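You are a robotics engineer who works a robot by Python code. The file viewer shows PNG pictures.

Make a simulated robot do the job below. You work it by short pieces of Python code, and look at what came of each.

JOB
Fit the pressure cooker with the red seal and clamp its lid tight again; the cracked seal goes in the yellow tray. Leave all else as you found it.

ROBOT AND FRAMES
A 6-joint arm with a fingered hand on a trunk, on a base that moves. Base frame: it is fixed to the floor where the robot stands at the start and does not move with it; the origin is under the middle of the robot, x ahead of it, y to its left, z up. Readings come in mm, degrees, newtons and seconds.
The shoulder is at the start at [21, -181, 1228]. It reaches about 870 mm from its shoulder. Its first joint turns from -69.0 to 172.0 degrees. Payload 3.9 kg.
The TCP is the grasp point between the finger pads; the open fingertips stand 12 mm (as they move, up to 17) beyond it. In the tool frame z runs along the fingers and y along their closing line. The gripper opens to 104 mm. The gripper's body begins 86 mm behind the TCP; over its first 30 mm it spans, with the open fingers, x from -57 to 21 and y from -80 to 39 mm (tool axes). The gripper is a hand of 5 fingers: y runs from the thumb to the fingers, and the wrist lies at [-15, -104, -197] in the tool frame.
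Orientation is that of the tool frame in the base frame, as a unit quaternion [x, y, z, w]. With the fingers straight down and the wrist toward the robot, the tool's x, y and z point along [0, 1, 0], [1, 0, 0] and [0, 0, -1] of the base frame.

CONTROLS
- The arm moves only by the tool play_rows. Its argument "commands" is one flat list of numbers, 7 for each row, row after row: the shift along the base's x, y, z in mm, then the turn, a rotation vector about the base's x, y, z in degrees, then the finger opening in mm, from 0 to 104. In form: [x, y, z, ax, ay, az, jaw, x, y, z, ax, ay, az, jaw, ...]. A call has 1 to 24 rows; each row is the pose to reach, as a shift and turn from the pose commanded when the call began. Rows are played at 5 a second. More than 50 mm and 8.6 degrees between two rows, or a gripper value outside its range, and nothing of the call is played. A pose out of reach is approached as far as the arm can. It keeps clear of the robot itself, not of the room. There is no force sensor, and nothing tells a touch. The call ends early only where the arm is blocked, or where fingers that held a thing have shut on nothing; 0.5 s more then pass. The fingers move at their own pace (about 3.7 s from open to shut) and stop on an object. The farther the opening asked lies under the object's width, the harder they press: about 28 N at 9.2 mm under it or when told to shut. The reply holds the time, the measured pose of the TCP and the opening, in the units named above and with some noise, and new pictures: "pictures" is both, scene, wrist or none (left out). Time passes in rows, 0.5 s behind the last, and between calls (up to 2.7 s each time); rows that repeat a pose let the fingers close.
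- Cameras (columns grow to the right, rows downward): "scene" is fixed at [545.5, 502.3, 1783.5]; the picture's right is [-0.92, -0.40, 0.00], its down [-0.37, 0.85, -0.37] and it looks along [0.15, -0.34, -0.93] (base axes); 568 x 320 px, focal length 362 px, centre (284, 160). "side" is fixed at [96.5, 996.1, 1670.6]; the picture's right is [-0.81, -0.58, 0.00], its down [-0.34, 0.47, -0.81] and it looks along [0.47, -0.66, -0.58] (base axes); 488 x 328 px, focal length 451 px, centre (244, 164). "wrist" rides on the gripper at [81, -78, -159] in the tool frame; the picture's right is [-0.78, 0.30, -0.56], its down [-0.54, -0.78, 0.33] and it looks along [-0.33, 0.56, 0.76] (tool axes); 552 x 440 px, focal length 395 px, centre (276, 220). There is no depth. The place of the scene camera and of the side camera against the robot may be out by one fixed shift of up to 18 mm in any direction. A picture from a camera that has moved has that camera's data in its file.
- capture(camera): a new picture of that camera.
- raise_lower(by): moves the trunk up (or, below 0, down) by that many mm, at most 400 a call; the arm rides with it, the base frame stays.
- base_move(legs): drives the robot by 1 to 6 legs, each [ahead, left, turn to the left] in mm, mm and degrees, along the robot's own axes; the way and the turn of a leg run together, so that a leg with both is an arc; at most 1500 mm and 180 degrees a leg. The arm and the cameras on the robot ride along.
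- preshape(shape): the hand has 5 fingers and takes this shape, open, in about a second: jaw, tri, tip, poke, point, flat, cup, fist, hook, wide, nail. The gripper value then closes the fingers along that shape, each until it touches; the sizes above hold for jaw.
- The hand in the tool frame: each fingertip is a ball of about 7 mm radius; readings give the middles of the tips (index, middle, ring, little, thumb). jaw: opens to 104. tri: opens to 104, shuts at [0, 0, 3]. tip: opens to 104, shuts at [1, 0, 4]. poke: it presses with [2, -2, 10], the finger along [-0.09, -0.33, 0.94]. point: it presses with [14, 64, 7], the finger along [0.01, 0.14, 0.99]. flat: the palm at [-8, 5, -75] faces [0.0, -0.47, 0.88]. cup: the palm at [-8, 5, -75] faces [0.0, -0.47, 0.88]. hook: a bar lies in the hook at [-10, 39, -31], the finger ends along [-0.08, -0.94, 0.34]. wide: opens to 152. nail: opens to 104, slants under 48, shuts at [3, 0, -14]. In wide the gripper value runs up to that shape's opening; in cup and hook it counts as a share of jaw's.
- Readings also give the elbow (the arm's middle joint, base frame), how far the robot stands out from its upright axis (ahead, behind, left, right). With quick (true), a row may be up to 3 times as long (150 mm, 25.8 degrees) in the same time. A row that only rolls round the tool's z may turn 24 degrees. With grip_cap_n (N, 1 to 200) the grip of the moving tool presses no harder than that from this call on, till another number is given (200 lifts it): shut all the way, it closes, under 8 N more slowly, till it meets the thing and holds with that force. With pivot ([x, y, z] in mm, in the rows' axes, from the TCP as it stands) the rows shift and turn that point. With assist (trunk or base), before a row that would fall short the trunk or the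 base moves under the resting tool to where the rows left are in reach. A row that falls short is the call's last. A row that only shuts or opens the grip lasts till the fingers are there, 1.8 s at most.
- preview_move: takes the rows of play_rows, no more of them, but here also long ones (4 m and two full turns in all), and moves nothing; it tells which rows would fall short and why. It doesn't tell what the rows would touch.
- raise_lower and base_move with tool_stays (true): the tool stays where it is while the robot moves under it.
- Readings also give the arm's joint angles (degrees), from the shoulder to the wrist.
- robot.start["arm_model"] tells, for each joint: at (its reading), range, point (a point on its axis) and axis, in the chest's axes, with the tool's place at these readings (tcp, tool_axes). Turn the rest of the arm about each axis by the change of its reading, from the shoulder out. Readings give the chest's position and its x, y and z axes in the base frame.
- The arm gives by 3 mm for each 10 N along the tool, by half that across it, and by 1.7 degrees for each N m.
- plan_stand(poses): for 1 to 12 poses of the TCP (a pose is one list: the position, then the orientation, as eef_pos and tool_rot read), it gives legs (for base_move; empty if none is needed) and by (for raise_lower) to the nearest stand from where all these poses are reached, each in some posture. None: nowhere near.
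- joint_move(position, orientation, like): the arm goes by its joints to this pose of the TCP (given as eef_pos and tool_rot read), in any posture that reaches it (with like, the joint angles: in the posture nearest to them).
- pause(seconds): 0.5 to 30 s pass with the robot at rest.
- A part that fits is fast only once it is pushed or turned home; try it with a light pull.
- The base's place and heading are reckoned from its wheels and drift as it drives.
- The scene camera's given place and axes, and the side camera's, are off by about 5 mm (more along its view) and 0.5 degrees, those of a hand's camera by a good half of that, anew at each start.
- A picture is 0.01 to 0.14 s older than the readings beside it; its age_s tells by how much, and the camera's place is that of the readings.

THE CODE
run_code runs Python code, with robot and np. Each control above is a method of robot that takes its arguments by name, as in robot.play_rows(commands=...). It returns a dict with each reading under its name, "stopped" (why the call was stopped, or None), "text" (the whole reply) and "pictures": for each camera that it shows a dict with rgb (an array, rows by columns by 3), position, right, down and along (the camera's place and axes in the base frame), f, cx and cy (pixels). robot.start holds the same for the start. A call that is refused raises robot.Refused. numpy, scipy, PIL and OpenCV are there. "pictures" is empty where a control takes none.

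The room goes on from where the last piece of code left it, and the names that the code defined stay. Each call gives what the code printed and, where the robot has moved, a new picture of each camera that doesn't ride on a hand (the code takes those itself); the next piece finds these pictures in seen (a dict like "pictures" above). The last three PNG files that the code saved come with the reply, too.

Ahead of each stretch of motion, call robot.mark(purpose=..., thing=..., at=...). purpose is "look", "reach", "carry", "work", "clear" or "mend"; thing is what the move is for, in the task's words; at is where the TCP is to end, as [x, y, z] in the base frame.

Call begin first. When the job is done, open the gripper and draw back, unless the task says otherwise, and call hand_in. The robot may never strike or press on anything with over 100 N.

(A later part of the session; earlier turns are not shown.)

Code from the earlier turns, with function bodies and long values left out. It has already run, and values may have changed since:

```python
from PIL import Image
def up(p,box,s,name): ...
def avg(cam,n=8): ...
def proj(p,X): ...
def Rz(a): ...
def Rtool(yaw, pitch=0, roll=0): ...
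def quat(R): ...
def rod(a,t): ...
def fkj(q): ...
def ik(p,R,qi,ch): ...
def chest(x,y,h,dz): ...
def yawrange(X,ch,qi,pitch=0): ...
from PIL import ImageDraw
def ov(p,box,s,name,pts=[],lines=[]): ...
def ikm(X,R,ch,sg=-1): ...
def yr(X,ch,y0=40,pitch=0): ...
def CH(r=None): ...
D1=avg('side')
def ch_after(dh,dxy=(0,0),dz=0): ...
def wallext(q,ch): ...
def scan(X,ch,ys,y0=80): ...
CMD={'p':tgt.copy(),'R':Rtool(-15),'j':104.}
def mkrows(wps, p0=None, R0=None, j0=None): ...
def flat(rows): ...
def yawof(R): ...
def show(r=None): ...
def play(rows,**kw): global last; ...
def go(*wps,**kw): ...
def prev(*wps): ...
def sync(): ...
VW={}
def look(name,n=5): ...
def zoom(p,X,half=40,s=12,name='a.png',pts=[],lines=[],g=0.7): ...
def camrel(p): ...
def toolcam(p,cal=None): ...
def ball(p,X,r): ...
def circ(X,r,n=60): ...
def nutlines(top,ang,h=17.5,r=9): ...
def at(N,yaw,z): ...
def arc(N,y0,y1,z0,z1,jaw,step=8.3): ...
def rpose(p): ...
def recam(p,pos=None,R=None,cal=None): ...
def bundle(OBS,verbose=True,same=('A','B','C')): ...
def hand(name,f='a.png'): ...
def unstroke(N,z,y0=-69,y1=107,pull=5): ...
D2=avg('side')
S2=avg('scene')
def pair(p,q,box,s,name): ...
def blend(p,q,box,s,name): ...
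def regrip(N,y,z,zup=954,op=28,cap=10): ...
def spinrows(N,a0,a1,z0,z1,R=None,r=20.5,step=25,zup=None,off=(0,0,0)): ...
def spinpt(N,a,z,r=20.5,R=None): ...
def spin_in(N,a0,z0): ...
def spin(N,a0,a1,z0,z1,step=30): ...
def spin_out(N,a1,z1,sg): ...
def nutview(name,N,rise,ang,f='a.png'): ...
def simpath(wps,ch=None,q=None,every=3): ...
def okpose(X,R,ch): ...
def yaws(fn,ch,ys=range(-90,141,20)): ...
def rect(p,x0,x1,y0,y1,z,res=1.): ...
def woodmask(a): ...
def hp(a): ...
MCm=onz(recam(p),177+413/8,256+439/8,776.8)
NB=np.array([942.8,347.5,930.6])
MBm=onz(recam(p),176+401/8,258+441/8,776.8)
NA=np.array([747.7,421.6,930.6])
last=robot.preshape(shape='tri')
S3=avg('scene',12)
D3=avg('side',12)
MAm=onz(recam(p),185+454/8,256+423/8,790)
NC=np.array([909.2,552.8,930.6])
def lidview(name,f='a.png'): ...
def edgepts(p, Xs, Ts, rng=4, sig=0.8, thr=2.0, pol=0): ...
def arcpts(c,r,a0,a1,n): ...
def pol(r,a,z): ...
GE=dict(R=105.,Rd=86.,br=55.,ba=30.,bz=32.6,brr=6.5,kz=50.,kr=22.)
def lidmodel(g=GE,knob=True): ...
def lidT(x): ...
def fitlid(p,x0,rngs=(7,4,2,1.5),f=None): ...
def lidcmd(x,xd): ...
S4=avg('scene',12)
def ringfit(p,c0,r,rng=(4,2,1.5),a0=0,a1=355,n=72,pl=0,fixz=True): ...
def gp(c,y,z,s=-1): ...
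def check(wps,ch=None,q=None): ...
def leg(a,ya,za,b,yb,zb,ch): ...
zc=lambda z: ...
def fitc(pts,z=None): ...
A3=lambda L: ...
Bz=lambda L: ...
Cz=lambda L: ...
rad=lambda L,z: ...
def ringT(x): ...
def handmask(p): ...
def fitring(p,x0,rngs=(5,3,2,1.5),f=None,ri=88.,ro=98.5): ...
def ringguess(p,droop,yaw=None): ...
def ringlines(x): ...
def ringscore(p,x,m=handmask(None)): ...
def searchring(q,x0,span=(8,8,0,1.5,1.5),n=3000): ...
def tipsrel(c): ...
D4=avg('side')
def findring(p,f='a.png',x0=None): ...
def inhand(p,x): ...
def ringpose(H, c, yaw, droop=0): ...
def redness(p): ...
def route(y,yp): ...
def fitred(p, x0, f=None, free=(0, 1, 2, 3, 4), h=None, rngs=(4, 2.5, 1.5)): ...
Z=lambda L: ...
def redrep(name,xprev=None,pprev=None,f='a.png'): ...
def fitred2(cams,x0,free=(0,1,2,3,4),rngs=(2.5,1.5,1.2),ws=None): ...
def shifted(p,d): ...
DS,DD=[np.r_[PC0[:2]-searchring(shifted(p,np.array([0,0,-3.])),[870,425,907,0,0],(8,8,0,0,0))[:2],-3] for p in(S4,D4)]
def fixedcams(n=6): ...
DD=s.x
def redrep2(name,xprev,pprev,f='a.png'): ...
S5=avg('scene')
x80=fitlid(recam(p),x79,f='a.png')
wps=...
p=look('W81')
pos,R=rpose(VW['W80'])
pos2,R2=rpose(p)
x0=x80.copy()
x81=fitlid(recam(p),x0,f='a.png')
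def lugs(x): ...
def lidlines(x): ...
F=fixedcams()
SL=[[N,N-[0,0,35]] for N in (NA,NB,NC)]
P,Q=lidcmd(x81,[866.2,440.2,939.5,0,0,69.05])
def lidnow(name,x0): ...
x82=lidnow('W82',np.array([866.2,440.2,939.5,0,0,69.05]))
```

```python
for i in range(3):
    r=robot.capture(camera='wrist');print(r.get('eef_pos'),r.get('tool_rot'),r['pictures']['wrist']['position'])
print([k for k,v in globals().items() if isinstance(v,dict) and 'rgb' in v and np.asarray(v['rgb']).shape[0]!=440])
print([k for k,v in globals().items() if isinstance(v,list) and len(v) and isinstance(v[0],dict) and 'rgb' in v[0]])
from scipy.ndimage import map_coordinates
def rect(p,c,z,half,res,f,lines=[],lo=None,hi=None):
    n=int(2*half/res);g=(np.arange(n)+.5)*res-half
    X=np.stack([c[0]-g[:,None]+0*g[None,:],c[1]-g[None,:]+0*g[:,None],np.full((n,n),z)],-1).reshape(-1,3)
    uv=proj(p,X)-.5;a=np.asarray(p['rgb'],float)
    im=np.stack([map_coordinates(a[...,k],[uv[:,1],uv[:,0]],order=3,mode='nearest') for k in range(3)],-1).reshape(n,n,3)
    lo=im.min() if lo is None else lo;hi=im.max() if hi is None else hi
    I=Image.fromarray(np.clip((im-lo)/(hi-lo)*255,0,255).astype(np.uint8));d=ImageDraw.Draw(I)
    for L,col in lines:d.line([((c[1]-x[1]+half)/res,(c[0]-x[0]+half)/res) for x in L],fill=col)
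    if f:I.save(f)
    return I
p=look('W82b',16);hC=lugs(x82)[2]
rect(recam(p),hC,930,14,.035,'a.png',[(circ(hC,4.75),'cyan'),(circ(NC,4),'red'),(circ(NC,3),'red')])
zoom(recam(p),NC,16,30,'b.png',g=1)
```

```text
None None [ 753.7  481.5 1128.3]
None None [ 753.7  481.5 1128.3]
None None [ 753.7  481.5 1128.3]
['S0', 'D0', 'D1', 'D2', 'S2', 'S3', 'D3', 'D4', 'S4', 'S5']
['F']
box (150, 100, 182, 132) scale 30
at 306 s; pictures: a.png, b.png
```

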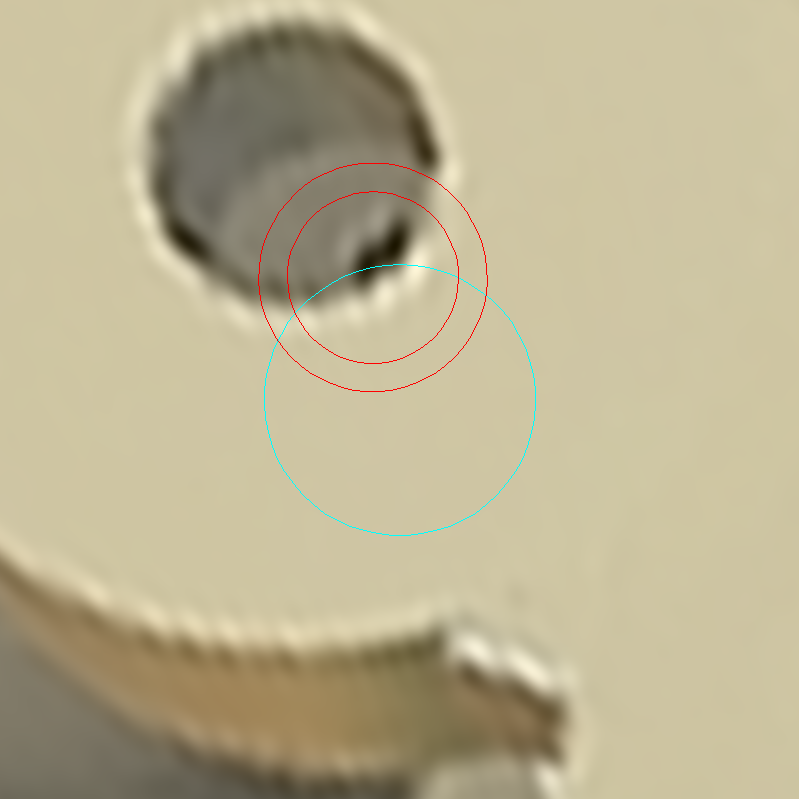

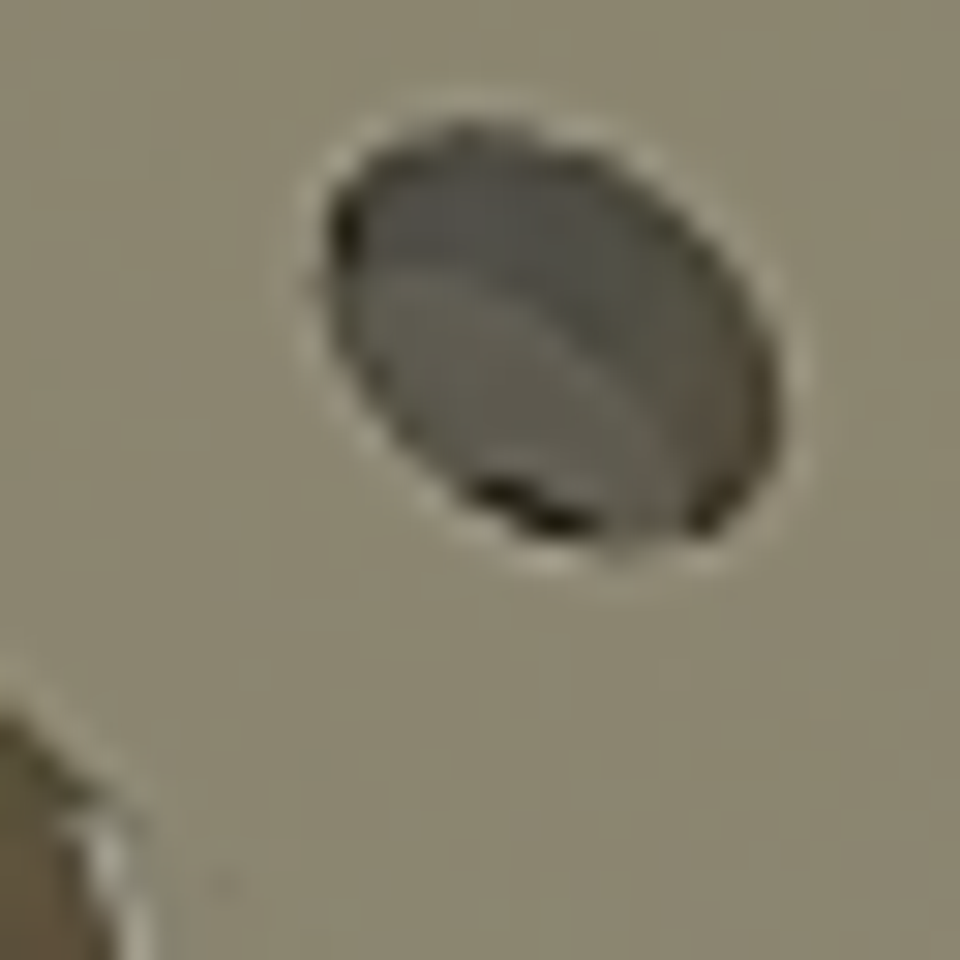

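```python
go((CMD['p']+[2.5,-0.2,-3.2],None,None,5),grip_cap_n=200)
x83=lidnow('W83',x82+[3,0,-3.2,0,0,0]);p=look('W83b',12);hC=lugs(x83)[2]
rect(recam(p),hC,930.6,14,.035,'a.png',[(circ(hC,4.75),'cyan'),(circ(NC,3),'red')])
```

```text
t 306.4 pos [865.7, 438.3, 969.3] yaw 24.1 tilt [1.46 0.15] open 26.6 q [27.9, 16.0, 0.0, 84.5, 5.2, -75.3, 14.0] stopped None 
   tips [[9.4, 19.2, 2.7], [-10.0, 15.9, 2.5], [-24.4, -4.1, -66.0], [-37.1, -4.9, -71.5], [0.7, -19.6, 2.0]]
lid [867.4  439.09 937.52   0.18   0.01  69.72] rms 0.35 150 / 170 [-0.07, -0.06, -0.02, 0.26, -0.24, -0.29]
read-cmd [-0.46  0.49  0.49]
holes-studs [array([ 1.4, -2.8,  6.9]), array([ 1.3, -0.7,  6.6]), array([-0.2, -1.2,  7.3])]
box (117, 70, 207, 160) scale 10
at 306 s; pictures: scene, side, b.png, c.png, a.png
```

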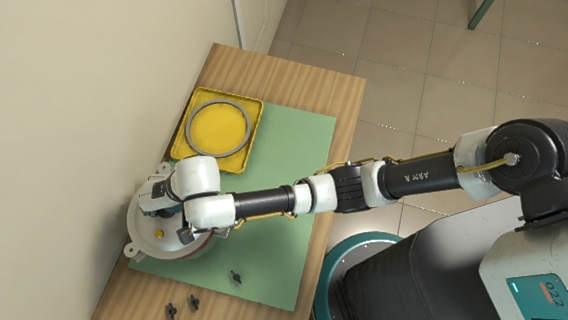

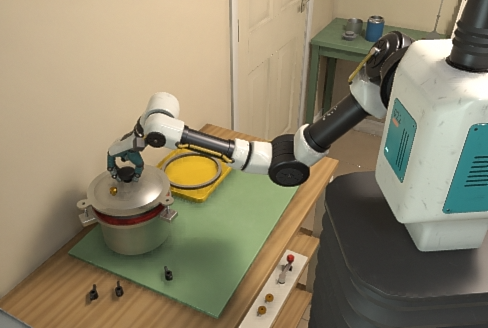

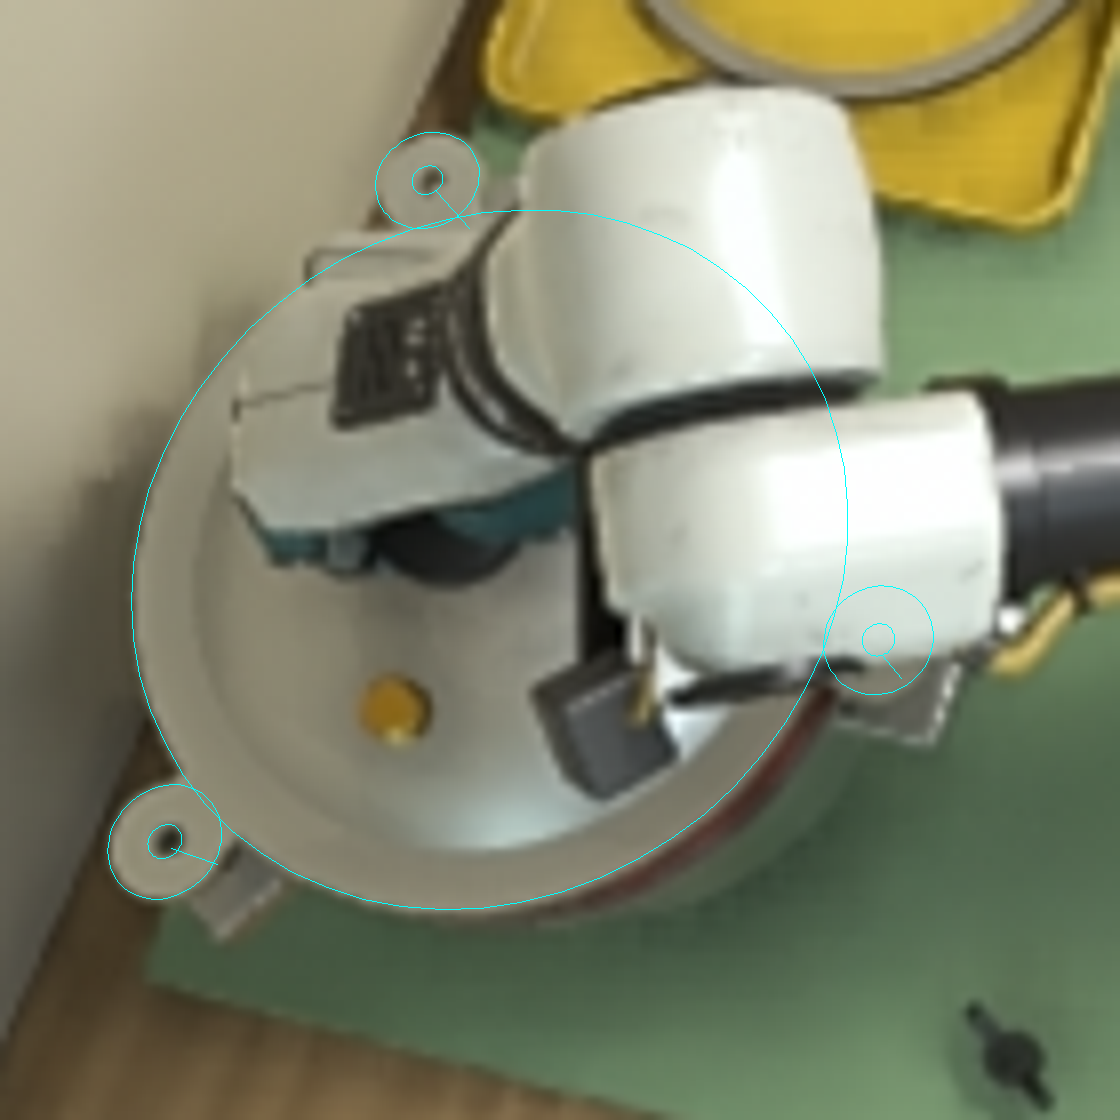

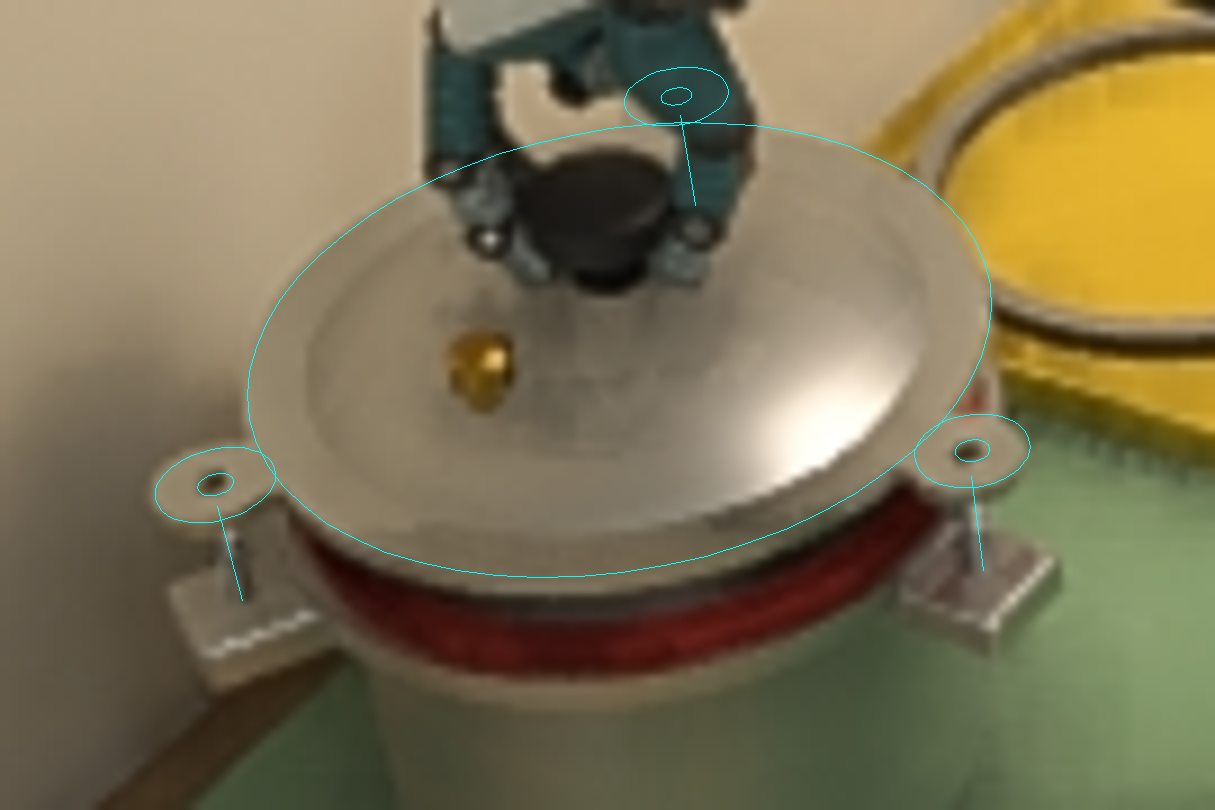

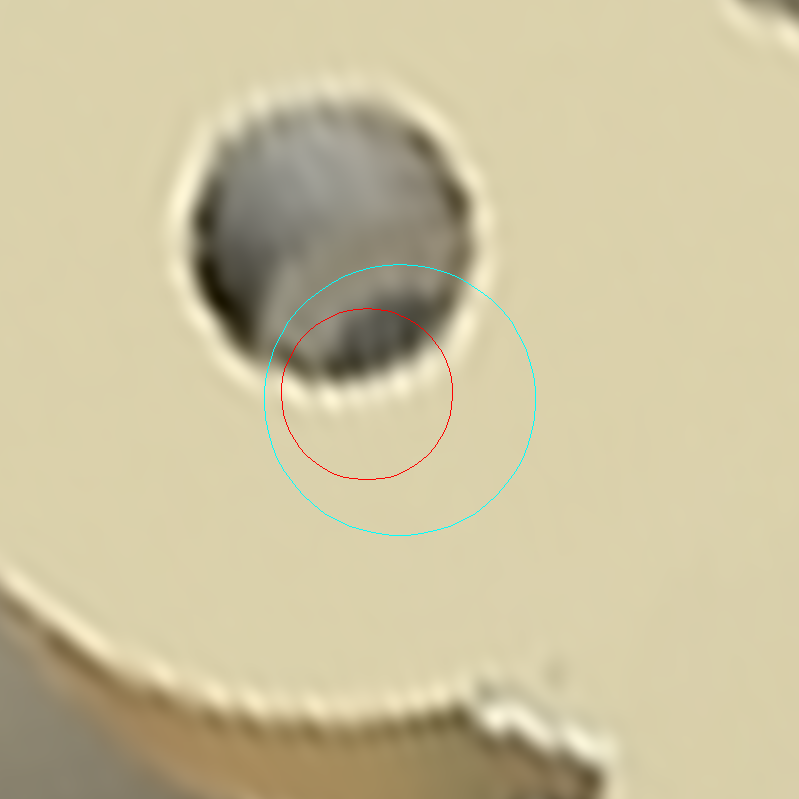

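```python
ims=[ov(shifted(S,DS),(110,145,250,285),4,None,lines=SL) for S in (S2,S3,S4,S5)]
W=Image.new('RGB',(1120,1120))
for i,im in enumerate(ims):W.paste(im,((i%2)*560,(i//2)*560))
W.save('a.png')
ims=[ov(shifted(S,DD),(60,150,195,240),4,None,lines=SL) for S in (D1,D2,D3,D4)]
W=Image.new('RGB',(1080,720))
for i,im in enumerate(ims):W.paste(im,((i%2)*540,(i//2)*360))
W.save('b.png')
# studs A and C as seen by the wrist camera with the lid off
W=Image.new('RGB',(1200,600))
for i,n in enumerate(('W55','W56','W77','W78')):
    for j,N in enumerate((NA,NC)):
        W.paste(rect(recam(VW[n]),N,930.6,9,.06,None,[(circ(N,3),'red')]),(i*300,j*300))
W.save('c.png')
```

```text
at 306 s; pictures: a.png, b.png, c.png
```

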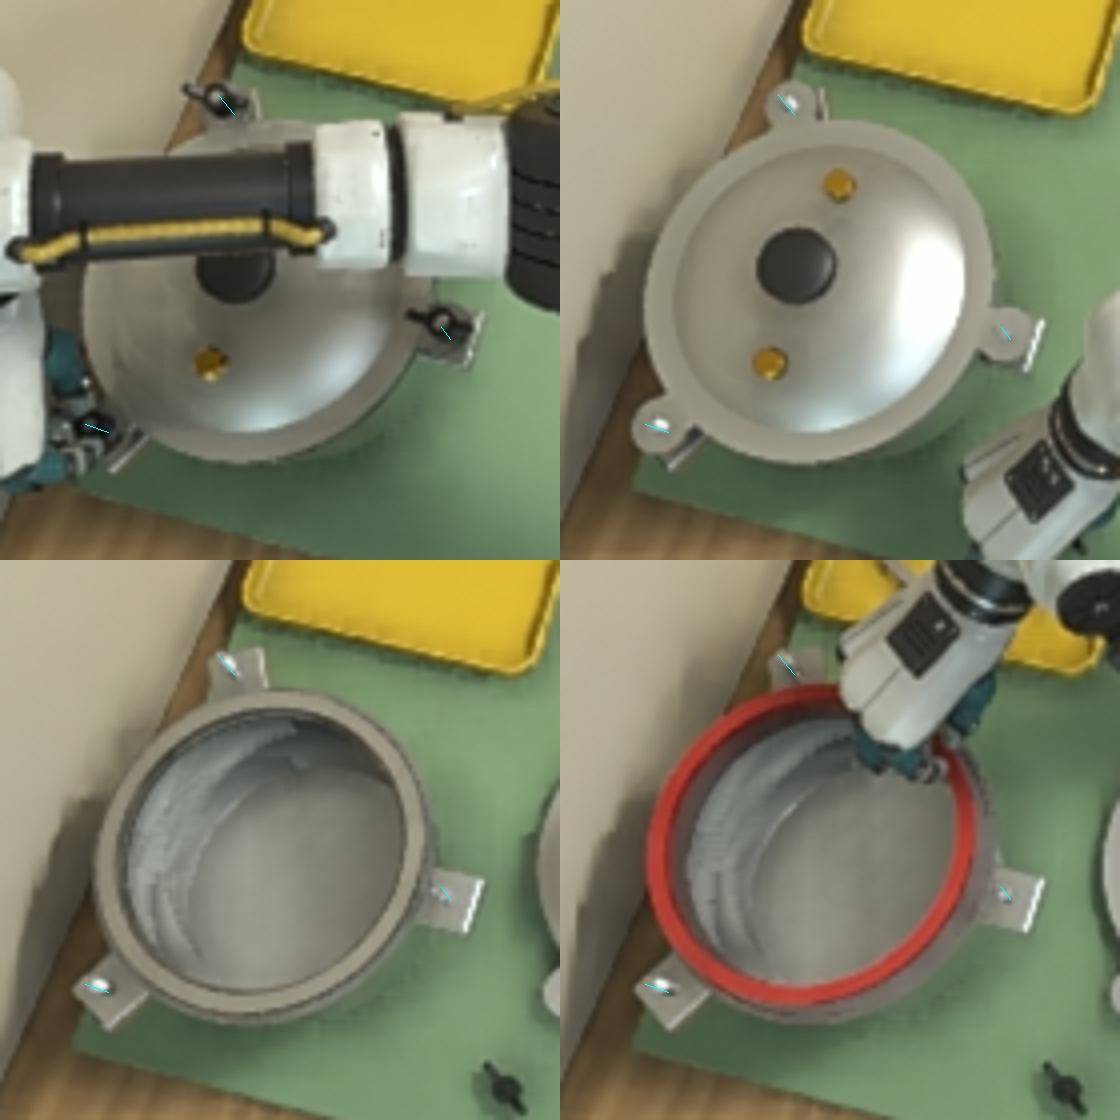

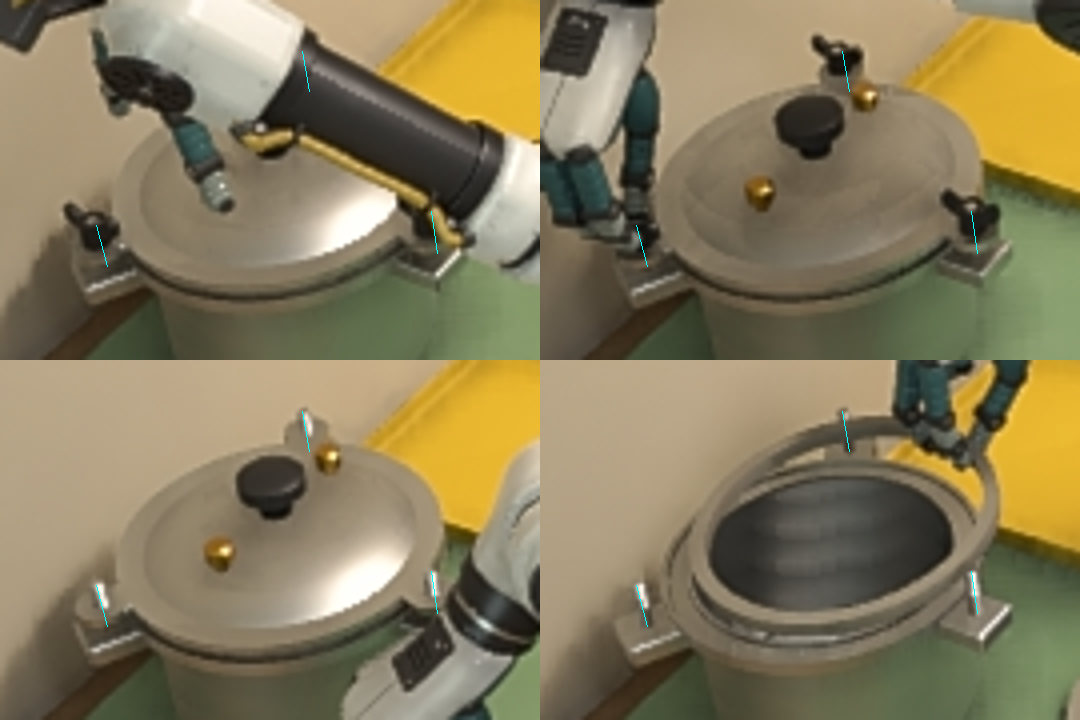

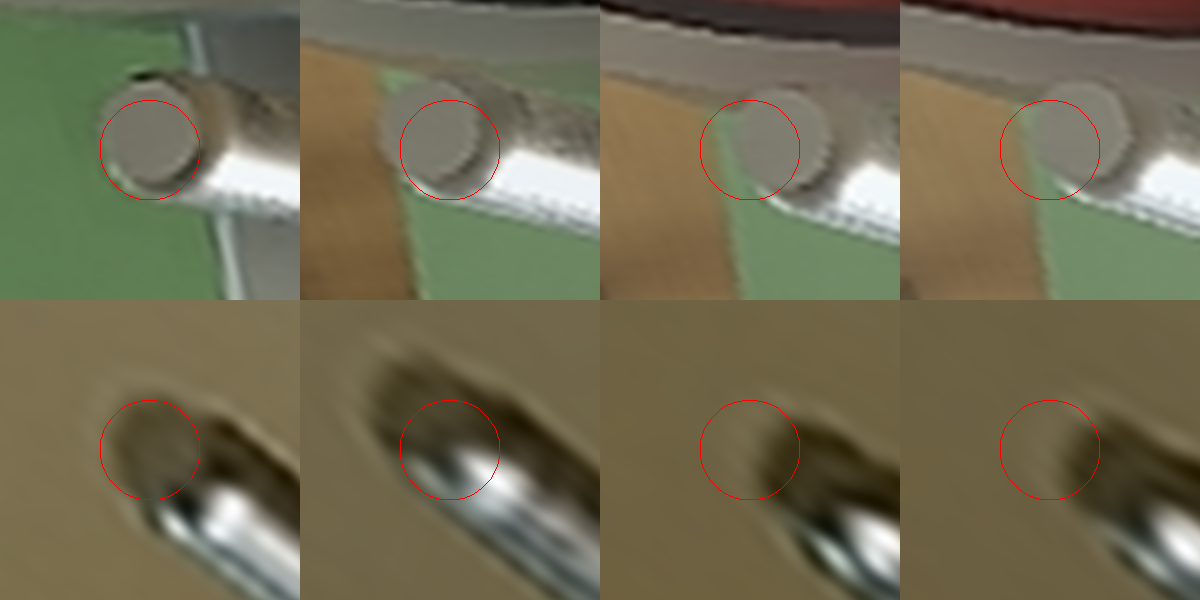

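```python
Fn=[shifted(avg('scene',12),DS),shifted(avg('side',12),DD)];Fo=[shifted(S3,DS),shifted(D3,DD)]
W=Image.new('RGB',(1600,800))
for j,(FF,z) in enumerate(((Fo,913.1),(Fn,937.3))):
    for i,(k,N) in enumerate(((0,NB),(0,NC),(0,NA),(1,NA))):
        W.paste(rect(FF[k],N,z,24,.12,None,[(circ(N,16),'red'),(circ(N,4.8),'red')]),(i*400,j*400))
W.save('a.png')
```

```text
at 306 s; pictures: a.png
```

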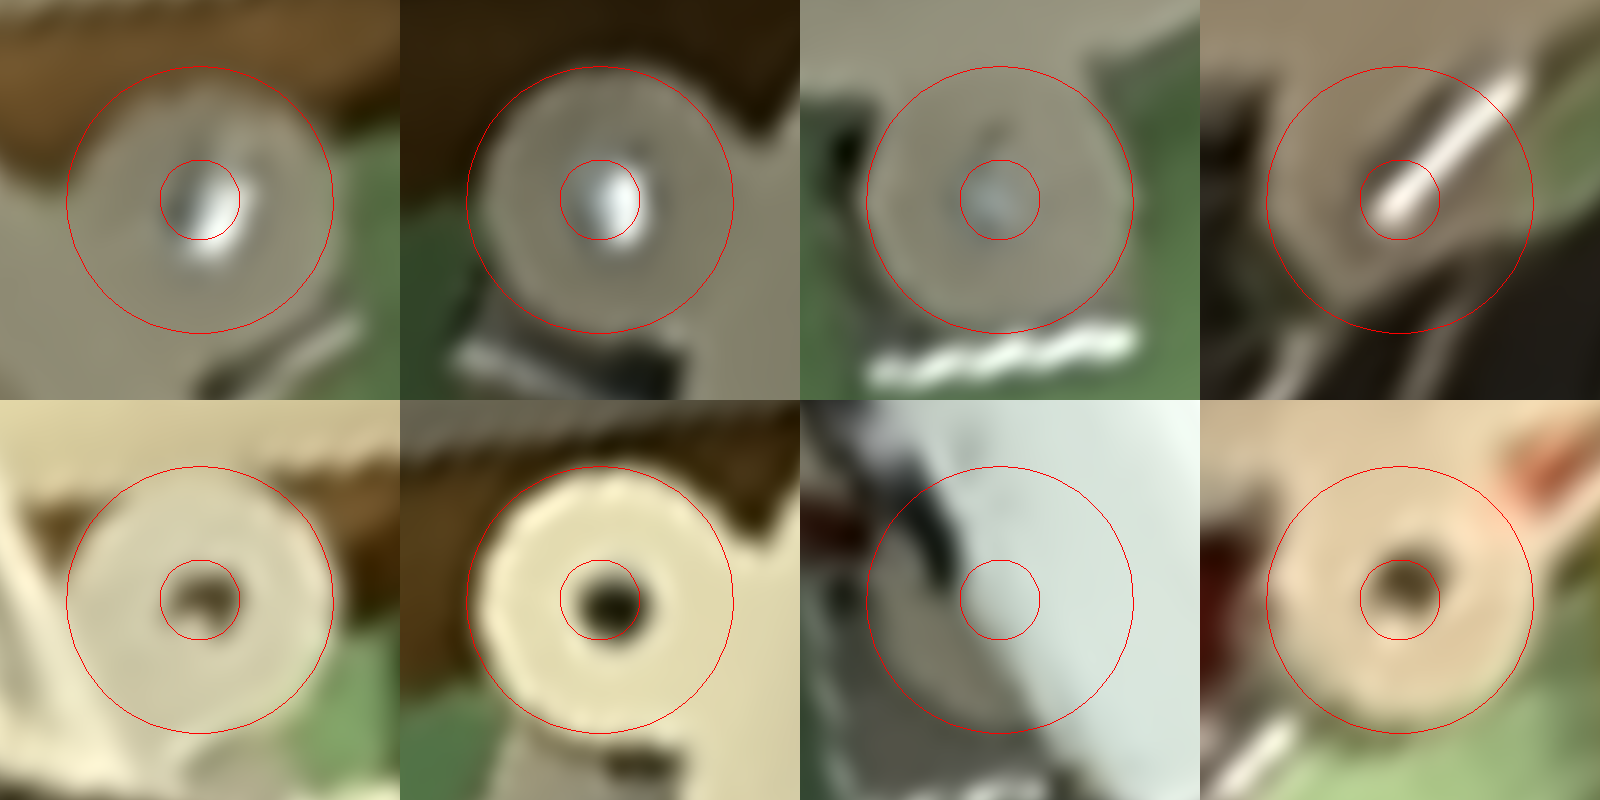

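```python
P=CMD['p']+[-0.8,-0.1,0];Q=Rz(-0.5)@CMD['R']
go((P,Q,None,3),(P-[0,0,8],None,None,2),grip_cap_n=200)
x84=lidnow('W84',x83+[-1,0,-8,0,0,-.5]);p=VW['W84'];hC=lugs(x84)[2]
```

```text
t 307.7 pos [864.0, 439.3, 960.4] yaw 24.1 tilt [1.46 0.15] open 27.0 q [27.4, 15.7, 0.0, 83.8, 4.8, -74.0, 14.2] stopped None 
   tips [[9.4, 19.2, 2.7], [-10.0, 15.9, 2.5], [-24.4, -4.1, -66.0], [-37.1, -4.9, -71.5], [0.7, -19.6, 2.0]]
lid [865.85 439.96 928.7   -0.05  -0.23  69.5 ] rms 0.34 149 / 170 [-0.07, -0.05, -0.03, 0.3, -0.3, -0.27]
read-cmd [-1.36  1.59 -0.41]
holes-studs [array([-0.2, -1.5, -2.4]), array([-0.6, -0.1, -1.5]), array([-1.3, -0.4, -1.8])]
box (125, 62, 215, 152) scale 10
at 308 s; pictures: scene, side, a.png, b.png, c.png
```

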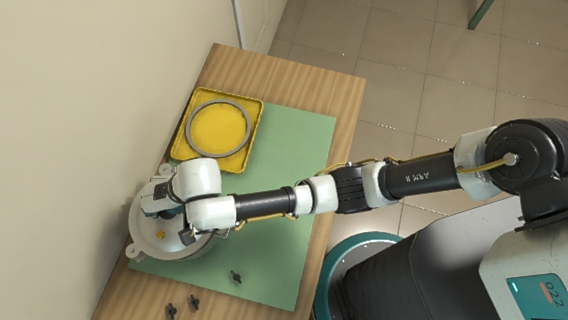

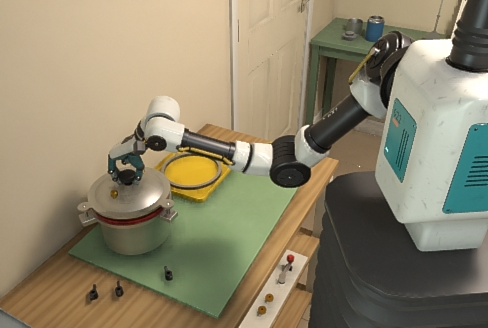

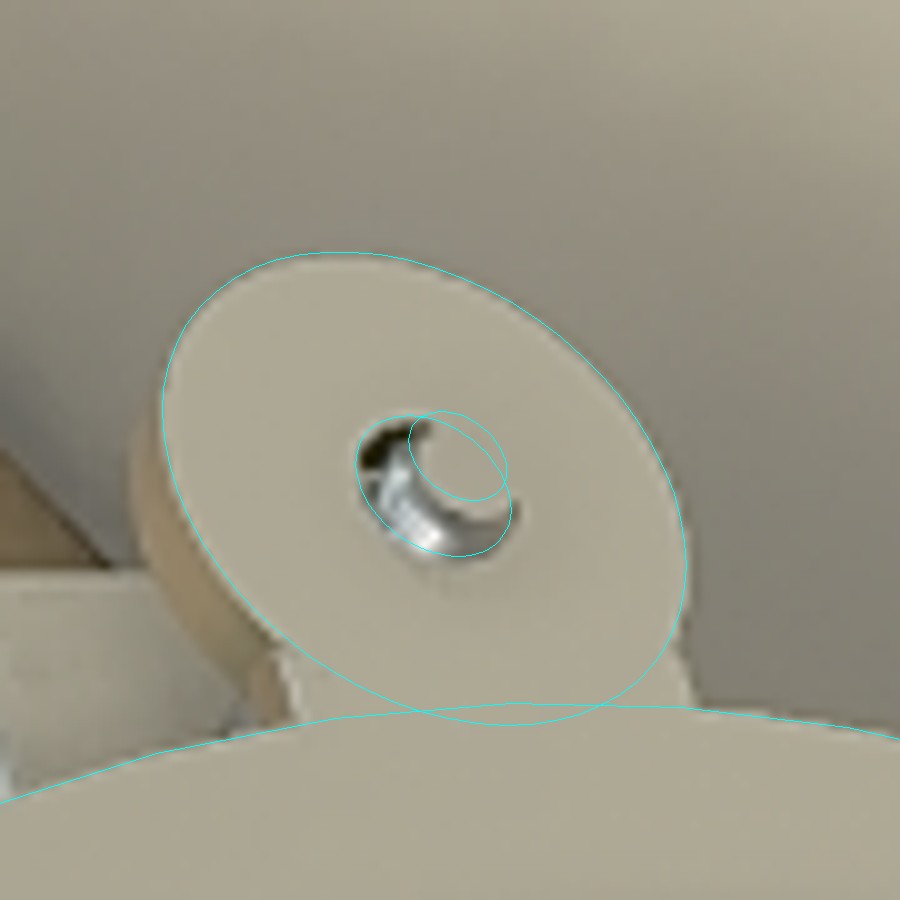

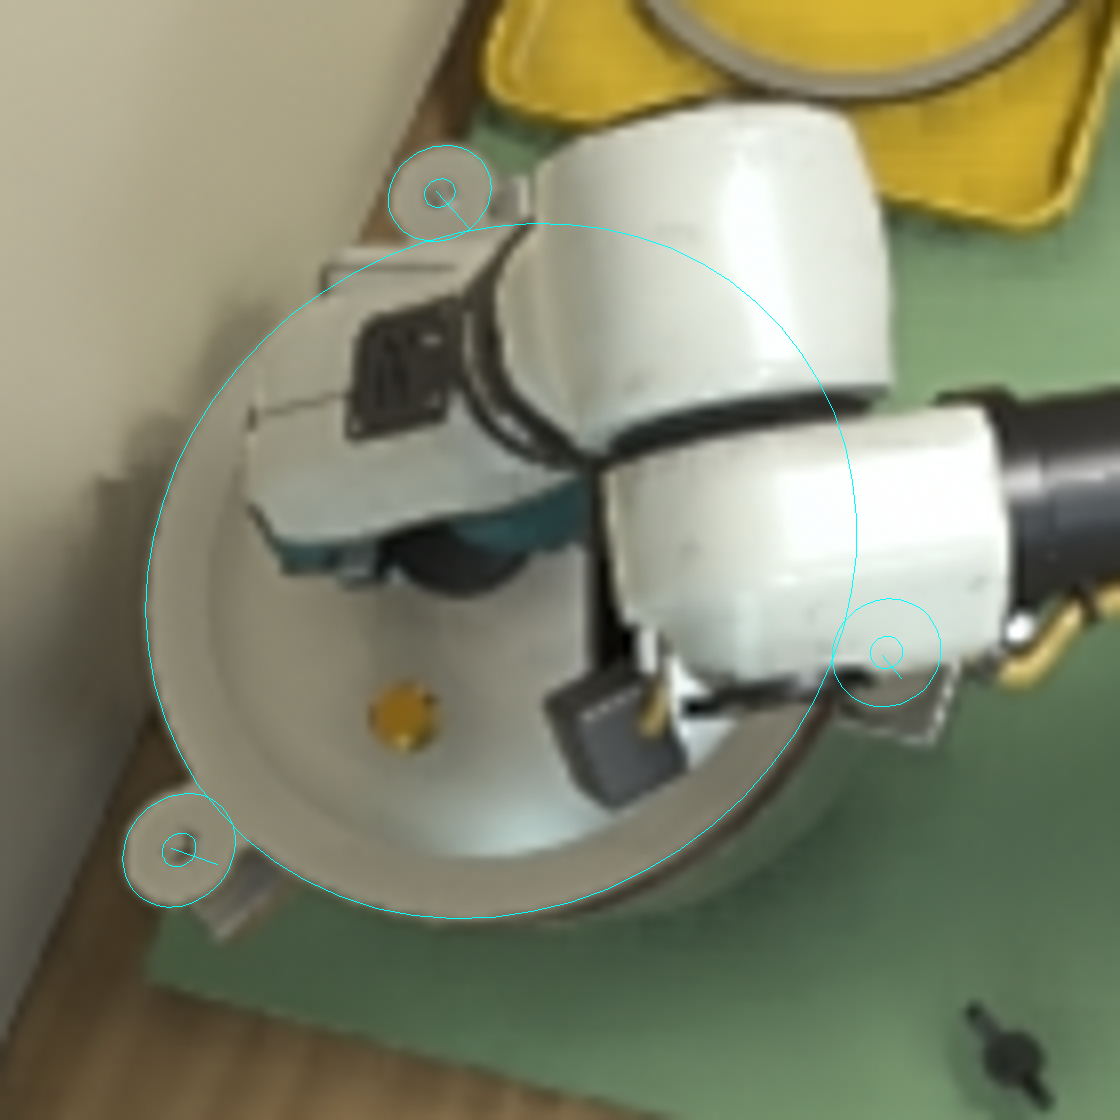

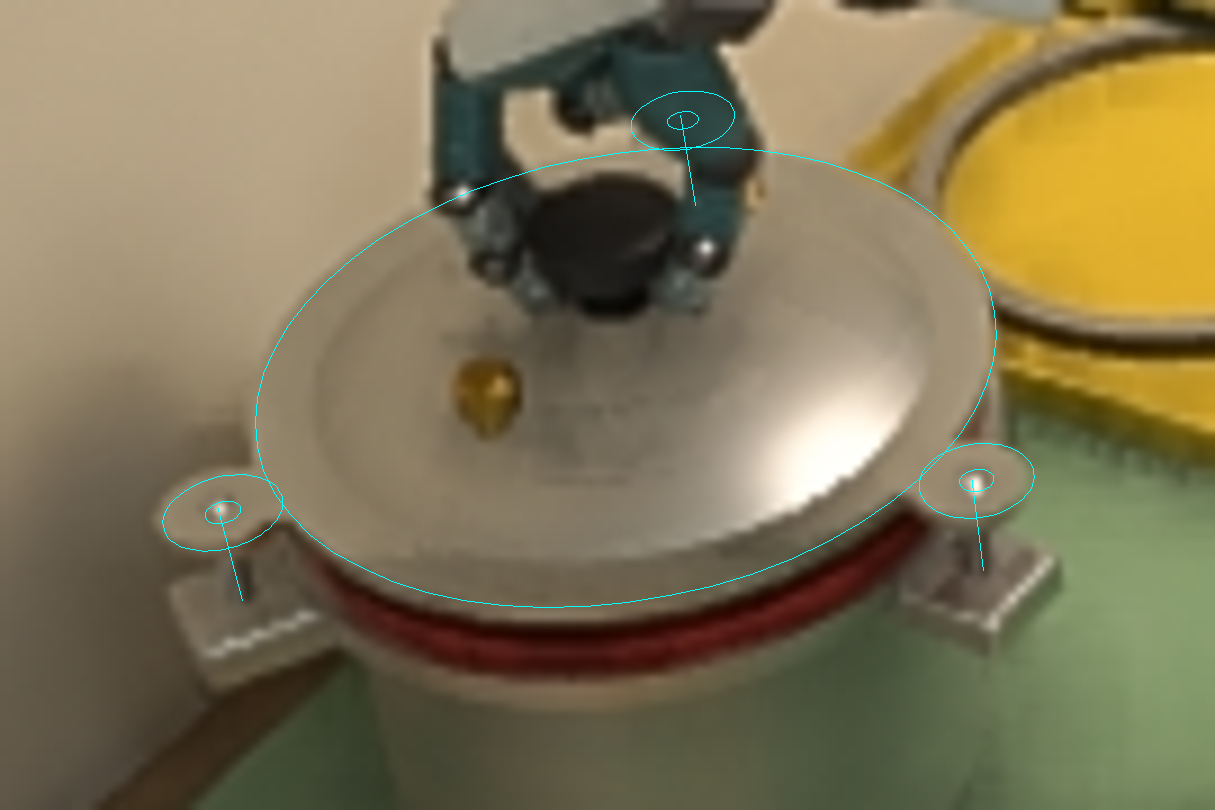

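```python
P=CMD['p'].copy()
go((P+[0,0.2,-11],None,None,4),(P+[0,0.2,-15.3],None,None,1.5),grip_cap_n=200)
x85=lidnow('W85',x84+[0,0,-15.3,0,0,0])
```

```text
t 309.4 pos [864.1, 440.1, 945.3] yaw 23.9 tilt [1.24 0.01] open 27.0 q [27.1, 15.3, 0.0, 81.4, 4.5, -71.7, 14.0] stopped None 
   tips [[9.4, 19.2, 2.7], [-9.2, 16.4, 2.1], [-24.4, -4.1, -66.0], [-37.1, -4.9, -71.5], [0.7, -19.6, 2.0]]
lid [865.81 440.54 913.63  -0.24   0.17  69.01] rms 0.34 149 / 170 [-0.08, -0.06, 0.02, 0.25, -0.31, -0.27]
read-cmd [-1.26  2.19 -0.21]
holes-studs [array([ -0.4,   0.1, -16.6]), array([ -1.5,  -0.2, -16.8]), array([ -0.4,  -0.2, -17.6])]
box (136, 48, 226, 138) scale 10
at 309 s; pictures: scene, side, a.png, b.png, c.png
```

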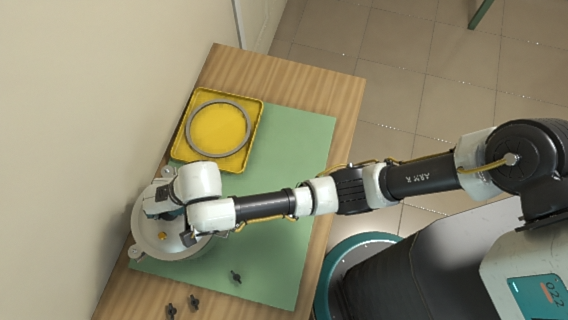

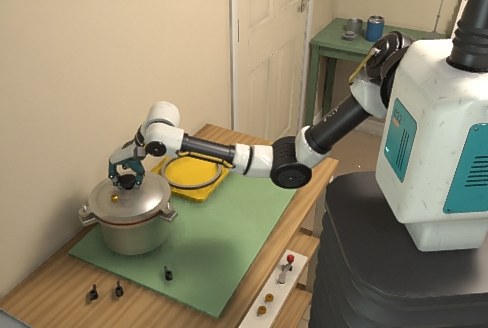

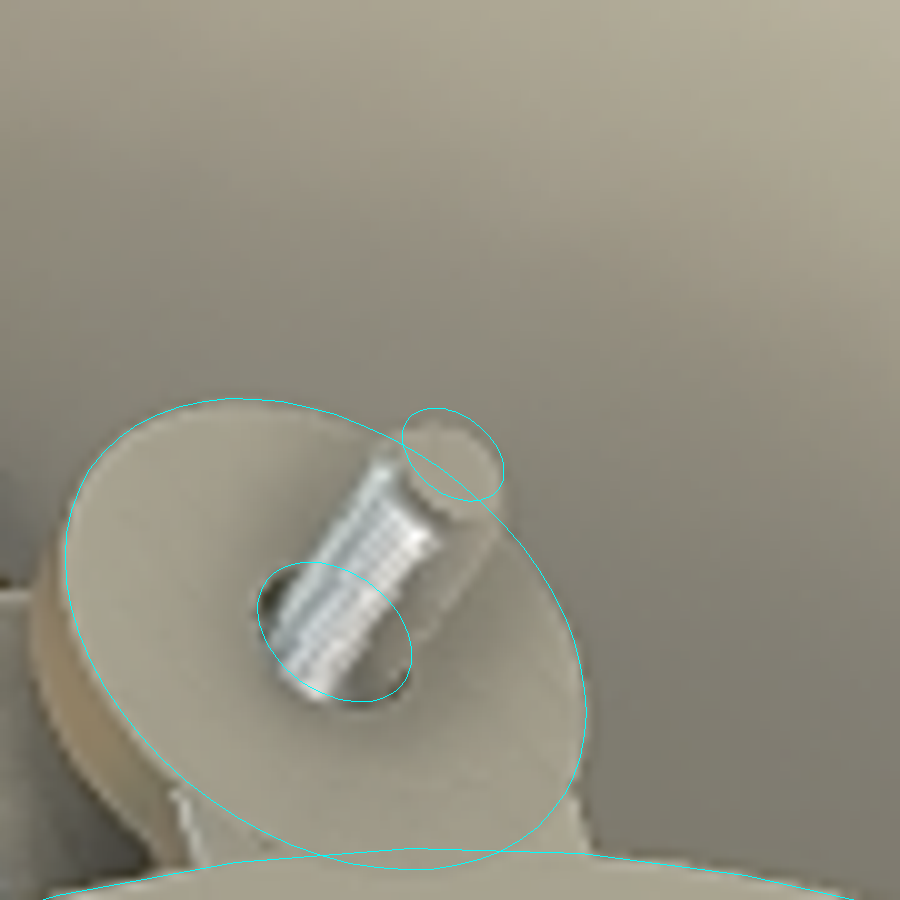

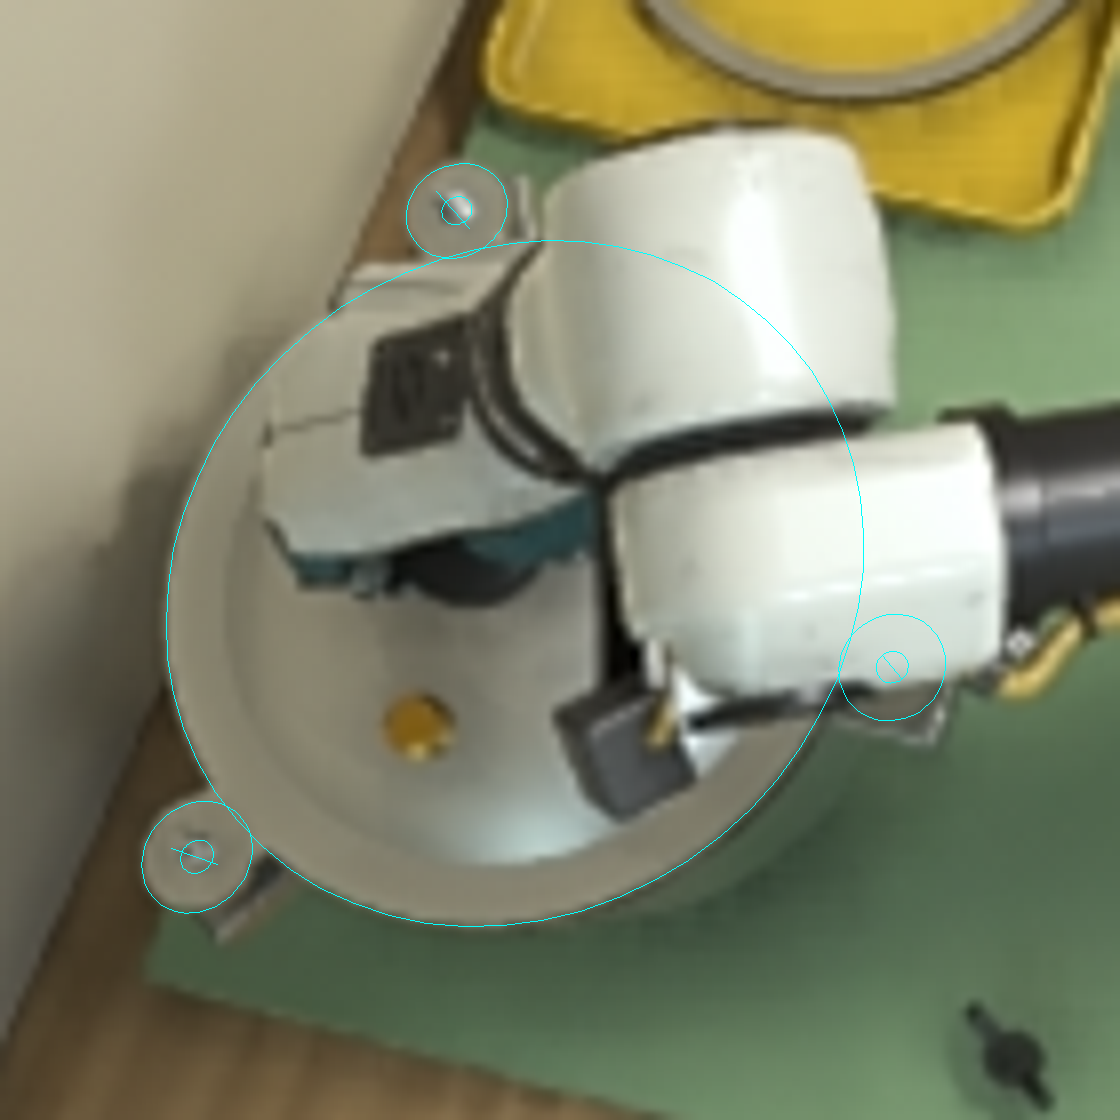

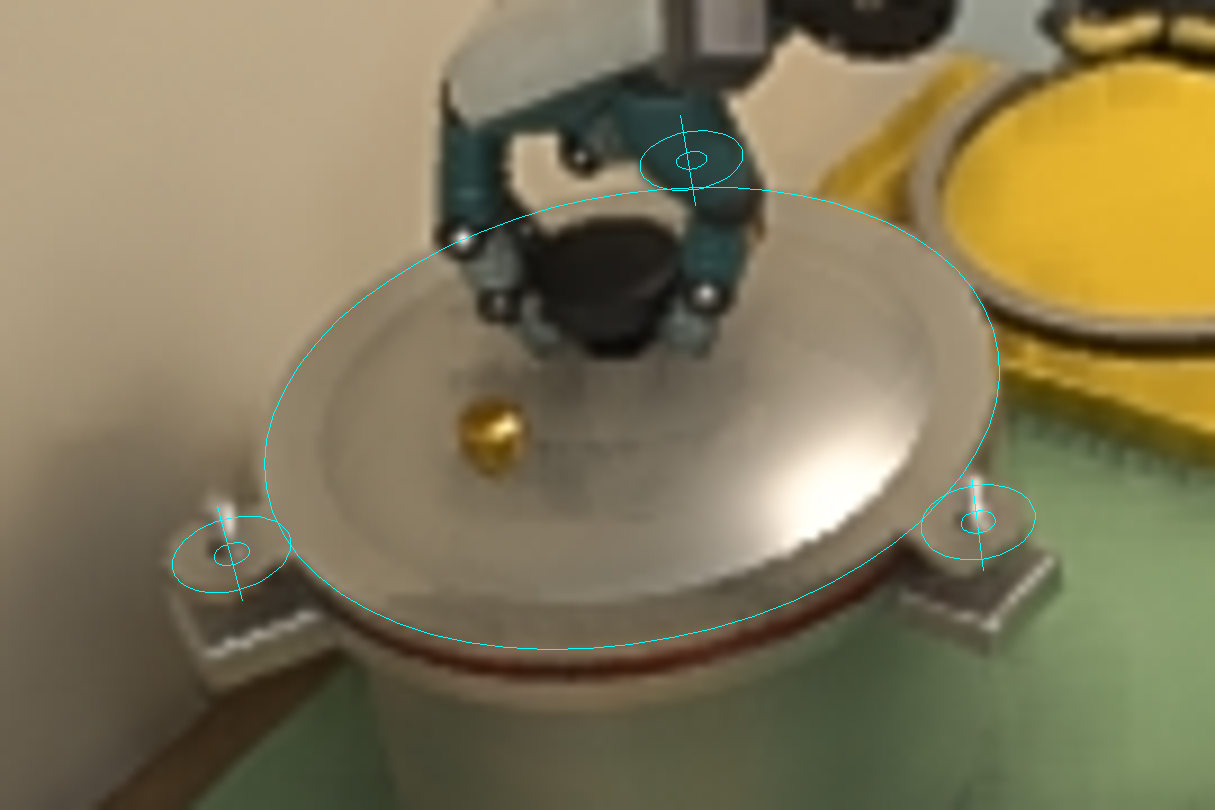

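```python
def yrange(X,ch,y0=40,mm=4):
    b=ikm(X,Rtool(y0),ch)
    if b is None:return None
    out=[]
    for sg in(-1,1):
        q=b[0];y=y0
        while abs(y)<175:
            q2,e,m=ik(X,Rtool(y+4*sg),q,ch)
            if e>1 or m<mm:break
            q=q2;y+=4*sg
        out.append((y,int(q[1]),int(q[3]) if len(q)==7 else int(q[2])))
    return out
for dh in (0,6,12):
  for dz in (0,-50,-105,-160):
    ch=ch_after(dh,(0,0),dz)
    print(dh,dz,'A',yrange(NA+[0,0,3],ch),'B',yrange(NB+[0,0,3],ch),'C',yrange(NC+[0,0,3],ch),'| a',yrange(MAm-[0,0,3],ch,55),'b',yrange(MBm-[0,0,3],ch,55),'c',yrange(MCm-[0,0,3],ch,45))
```

```text
0 0 A [(-68, -3, 70), (132, 24, 74)] B [(-56, 14, 12), (68, 32, 31)] C [(-8, 1, 14), (56, 10, 25)] | a [(-85, -11, 14), (151, 5, 27)] b [(-5, -10, 15), (79, 1, 28)] c None
0 -50 A [(-52, -3, 83), (124, 28, 85)] B [(-64, 14, 13), (76, 33, 31)] C [(-20, 0, 14), (68, 12, 25)] | a [(-109, -9, 16), (175, 2, 25)] b [(-25, -12, 17), (99, 3, 27)] c [(25, -7, 11), (53, -3, 11)]
0 -105 A [(-40, -3, 93), (120, 31, 92)] B [(-68, 14, 20), (84, 33, 20)] C [(-28, 0, 12), (76, 14, 23)] | a [(-77, -14, 54), (143, 8, 70)] b [(-41, -14, 17), (115, 4, 23)] c [(-7, -10, 8), (77, 0, 26)]
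0 -160 A [(-16, -1, 105), (112, 35, 98)] B [(-72, 14, 18), (84, 35, 34)] C [(-32, -1, 12), (80, 14, 20)] | a [(-61, -16, 70), (127, 12, 87)] b [(-53, -14, 17), (127, 4, 19)] c [(-19, -12, 15), (93, 2, 21)]
6 0 A [(-56, 3, 82), (140, 32, 77)] B [(-64, 20, 18), (76, 40, 32)] C [(-24, 5, 10), (72, 19, 17)] | a [(-101, -5, 12), (167, 9, 22)] b [(-17, -6, 17), (91, 8, 30)] c None
6 -50 A [(-44, 3, 93), (136, 36, 85)] B [(-72, 20, 19), (84, 41, 31)] C [(-32, 4, 15), (80, 20, 24)] | a [(-93, -6, 43), (163, 11, 54)] b [(-37, -8, 15), (111, 10, 19)] c [(1, -4, 11), (73, 5, 21)]
6 -105 A [(-24, 6, 106), (132, 41, 91)] B [(-80, 20, 12), (92, 41, 20)] C [(-40, 4, 10), (84, 21, 32)] | a [(-65, -10, 67), (143, 17, 78)] b [(-53, -8, 13), (123, 10, 31)] c [(-19, -6, 11), (89, 8, 30)]
6 -160 A [(16, 23, 122), (124, 46, 97)] B [(-80, 21, 21), (92, 42, 34)] C [(-40, 4, 20), (88, 22, 30)] | a [(-53, -11, 80), (135, 20, 90)] b [(-65, -8, 14), (135, 10, 31)] c [(-31, -7, 13), (101, 9, 31)]
12 0 A [(-48, 10, 92), (148, 41, 79)] B [(-72, 26, 22), (84, 47, 28)] C [(-36, 10, 9), (80, 27, 30)] | a [(-113, 1, 25), (175, 14, 36)] b [(-29, -2, 17), (103, 15, 27)] c [(13, 2, 8), (61, 9, 20)]
12 -50 A [(-28, 14, 106), (144, 46, 86)] B [(-80, 27, 22), (92, 48, 26)] C [(-44, 10, 11), (88, 28, 31)] | a [(-77, -2, 59), (163, 18, 63)] b [(-49, -3, 11), (119, 16, 29)] c [(-11, 0, 16), (85, 13, 26)]
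12 -105 A None B [(-88, 27, 15), (96, 50, 34)] C [(-48, 10, 18), (96, 29, 20)] | a [(-57, -4, 77), (151, 24, 80)] b [(-65, -3, 9), (135, 16, 26)] c [(-31, -2, 8), (101, 15, 27)]
12 -160 A None B [(-92, 28, 12), (100, 49, 31)] C [(-52, 10, 16), (96, 30, 34)] | a [(-45, -5, 89), (143, 30, 92)] b [(-77, -2, 13), (147, 16, 28)] c [(-39, -2, 20), (113, 16, 26)]
at 309 s; pictures: none, as the robot has not moved
```

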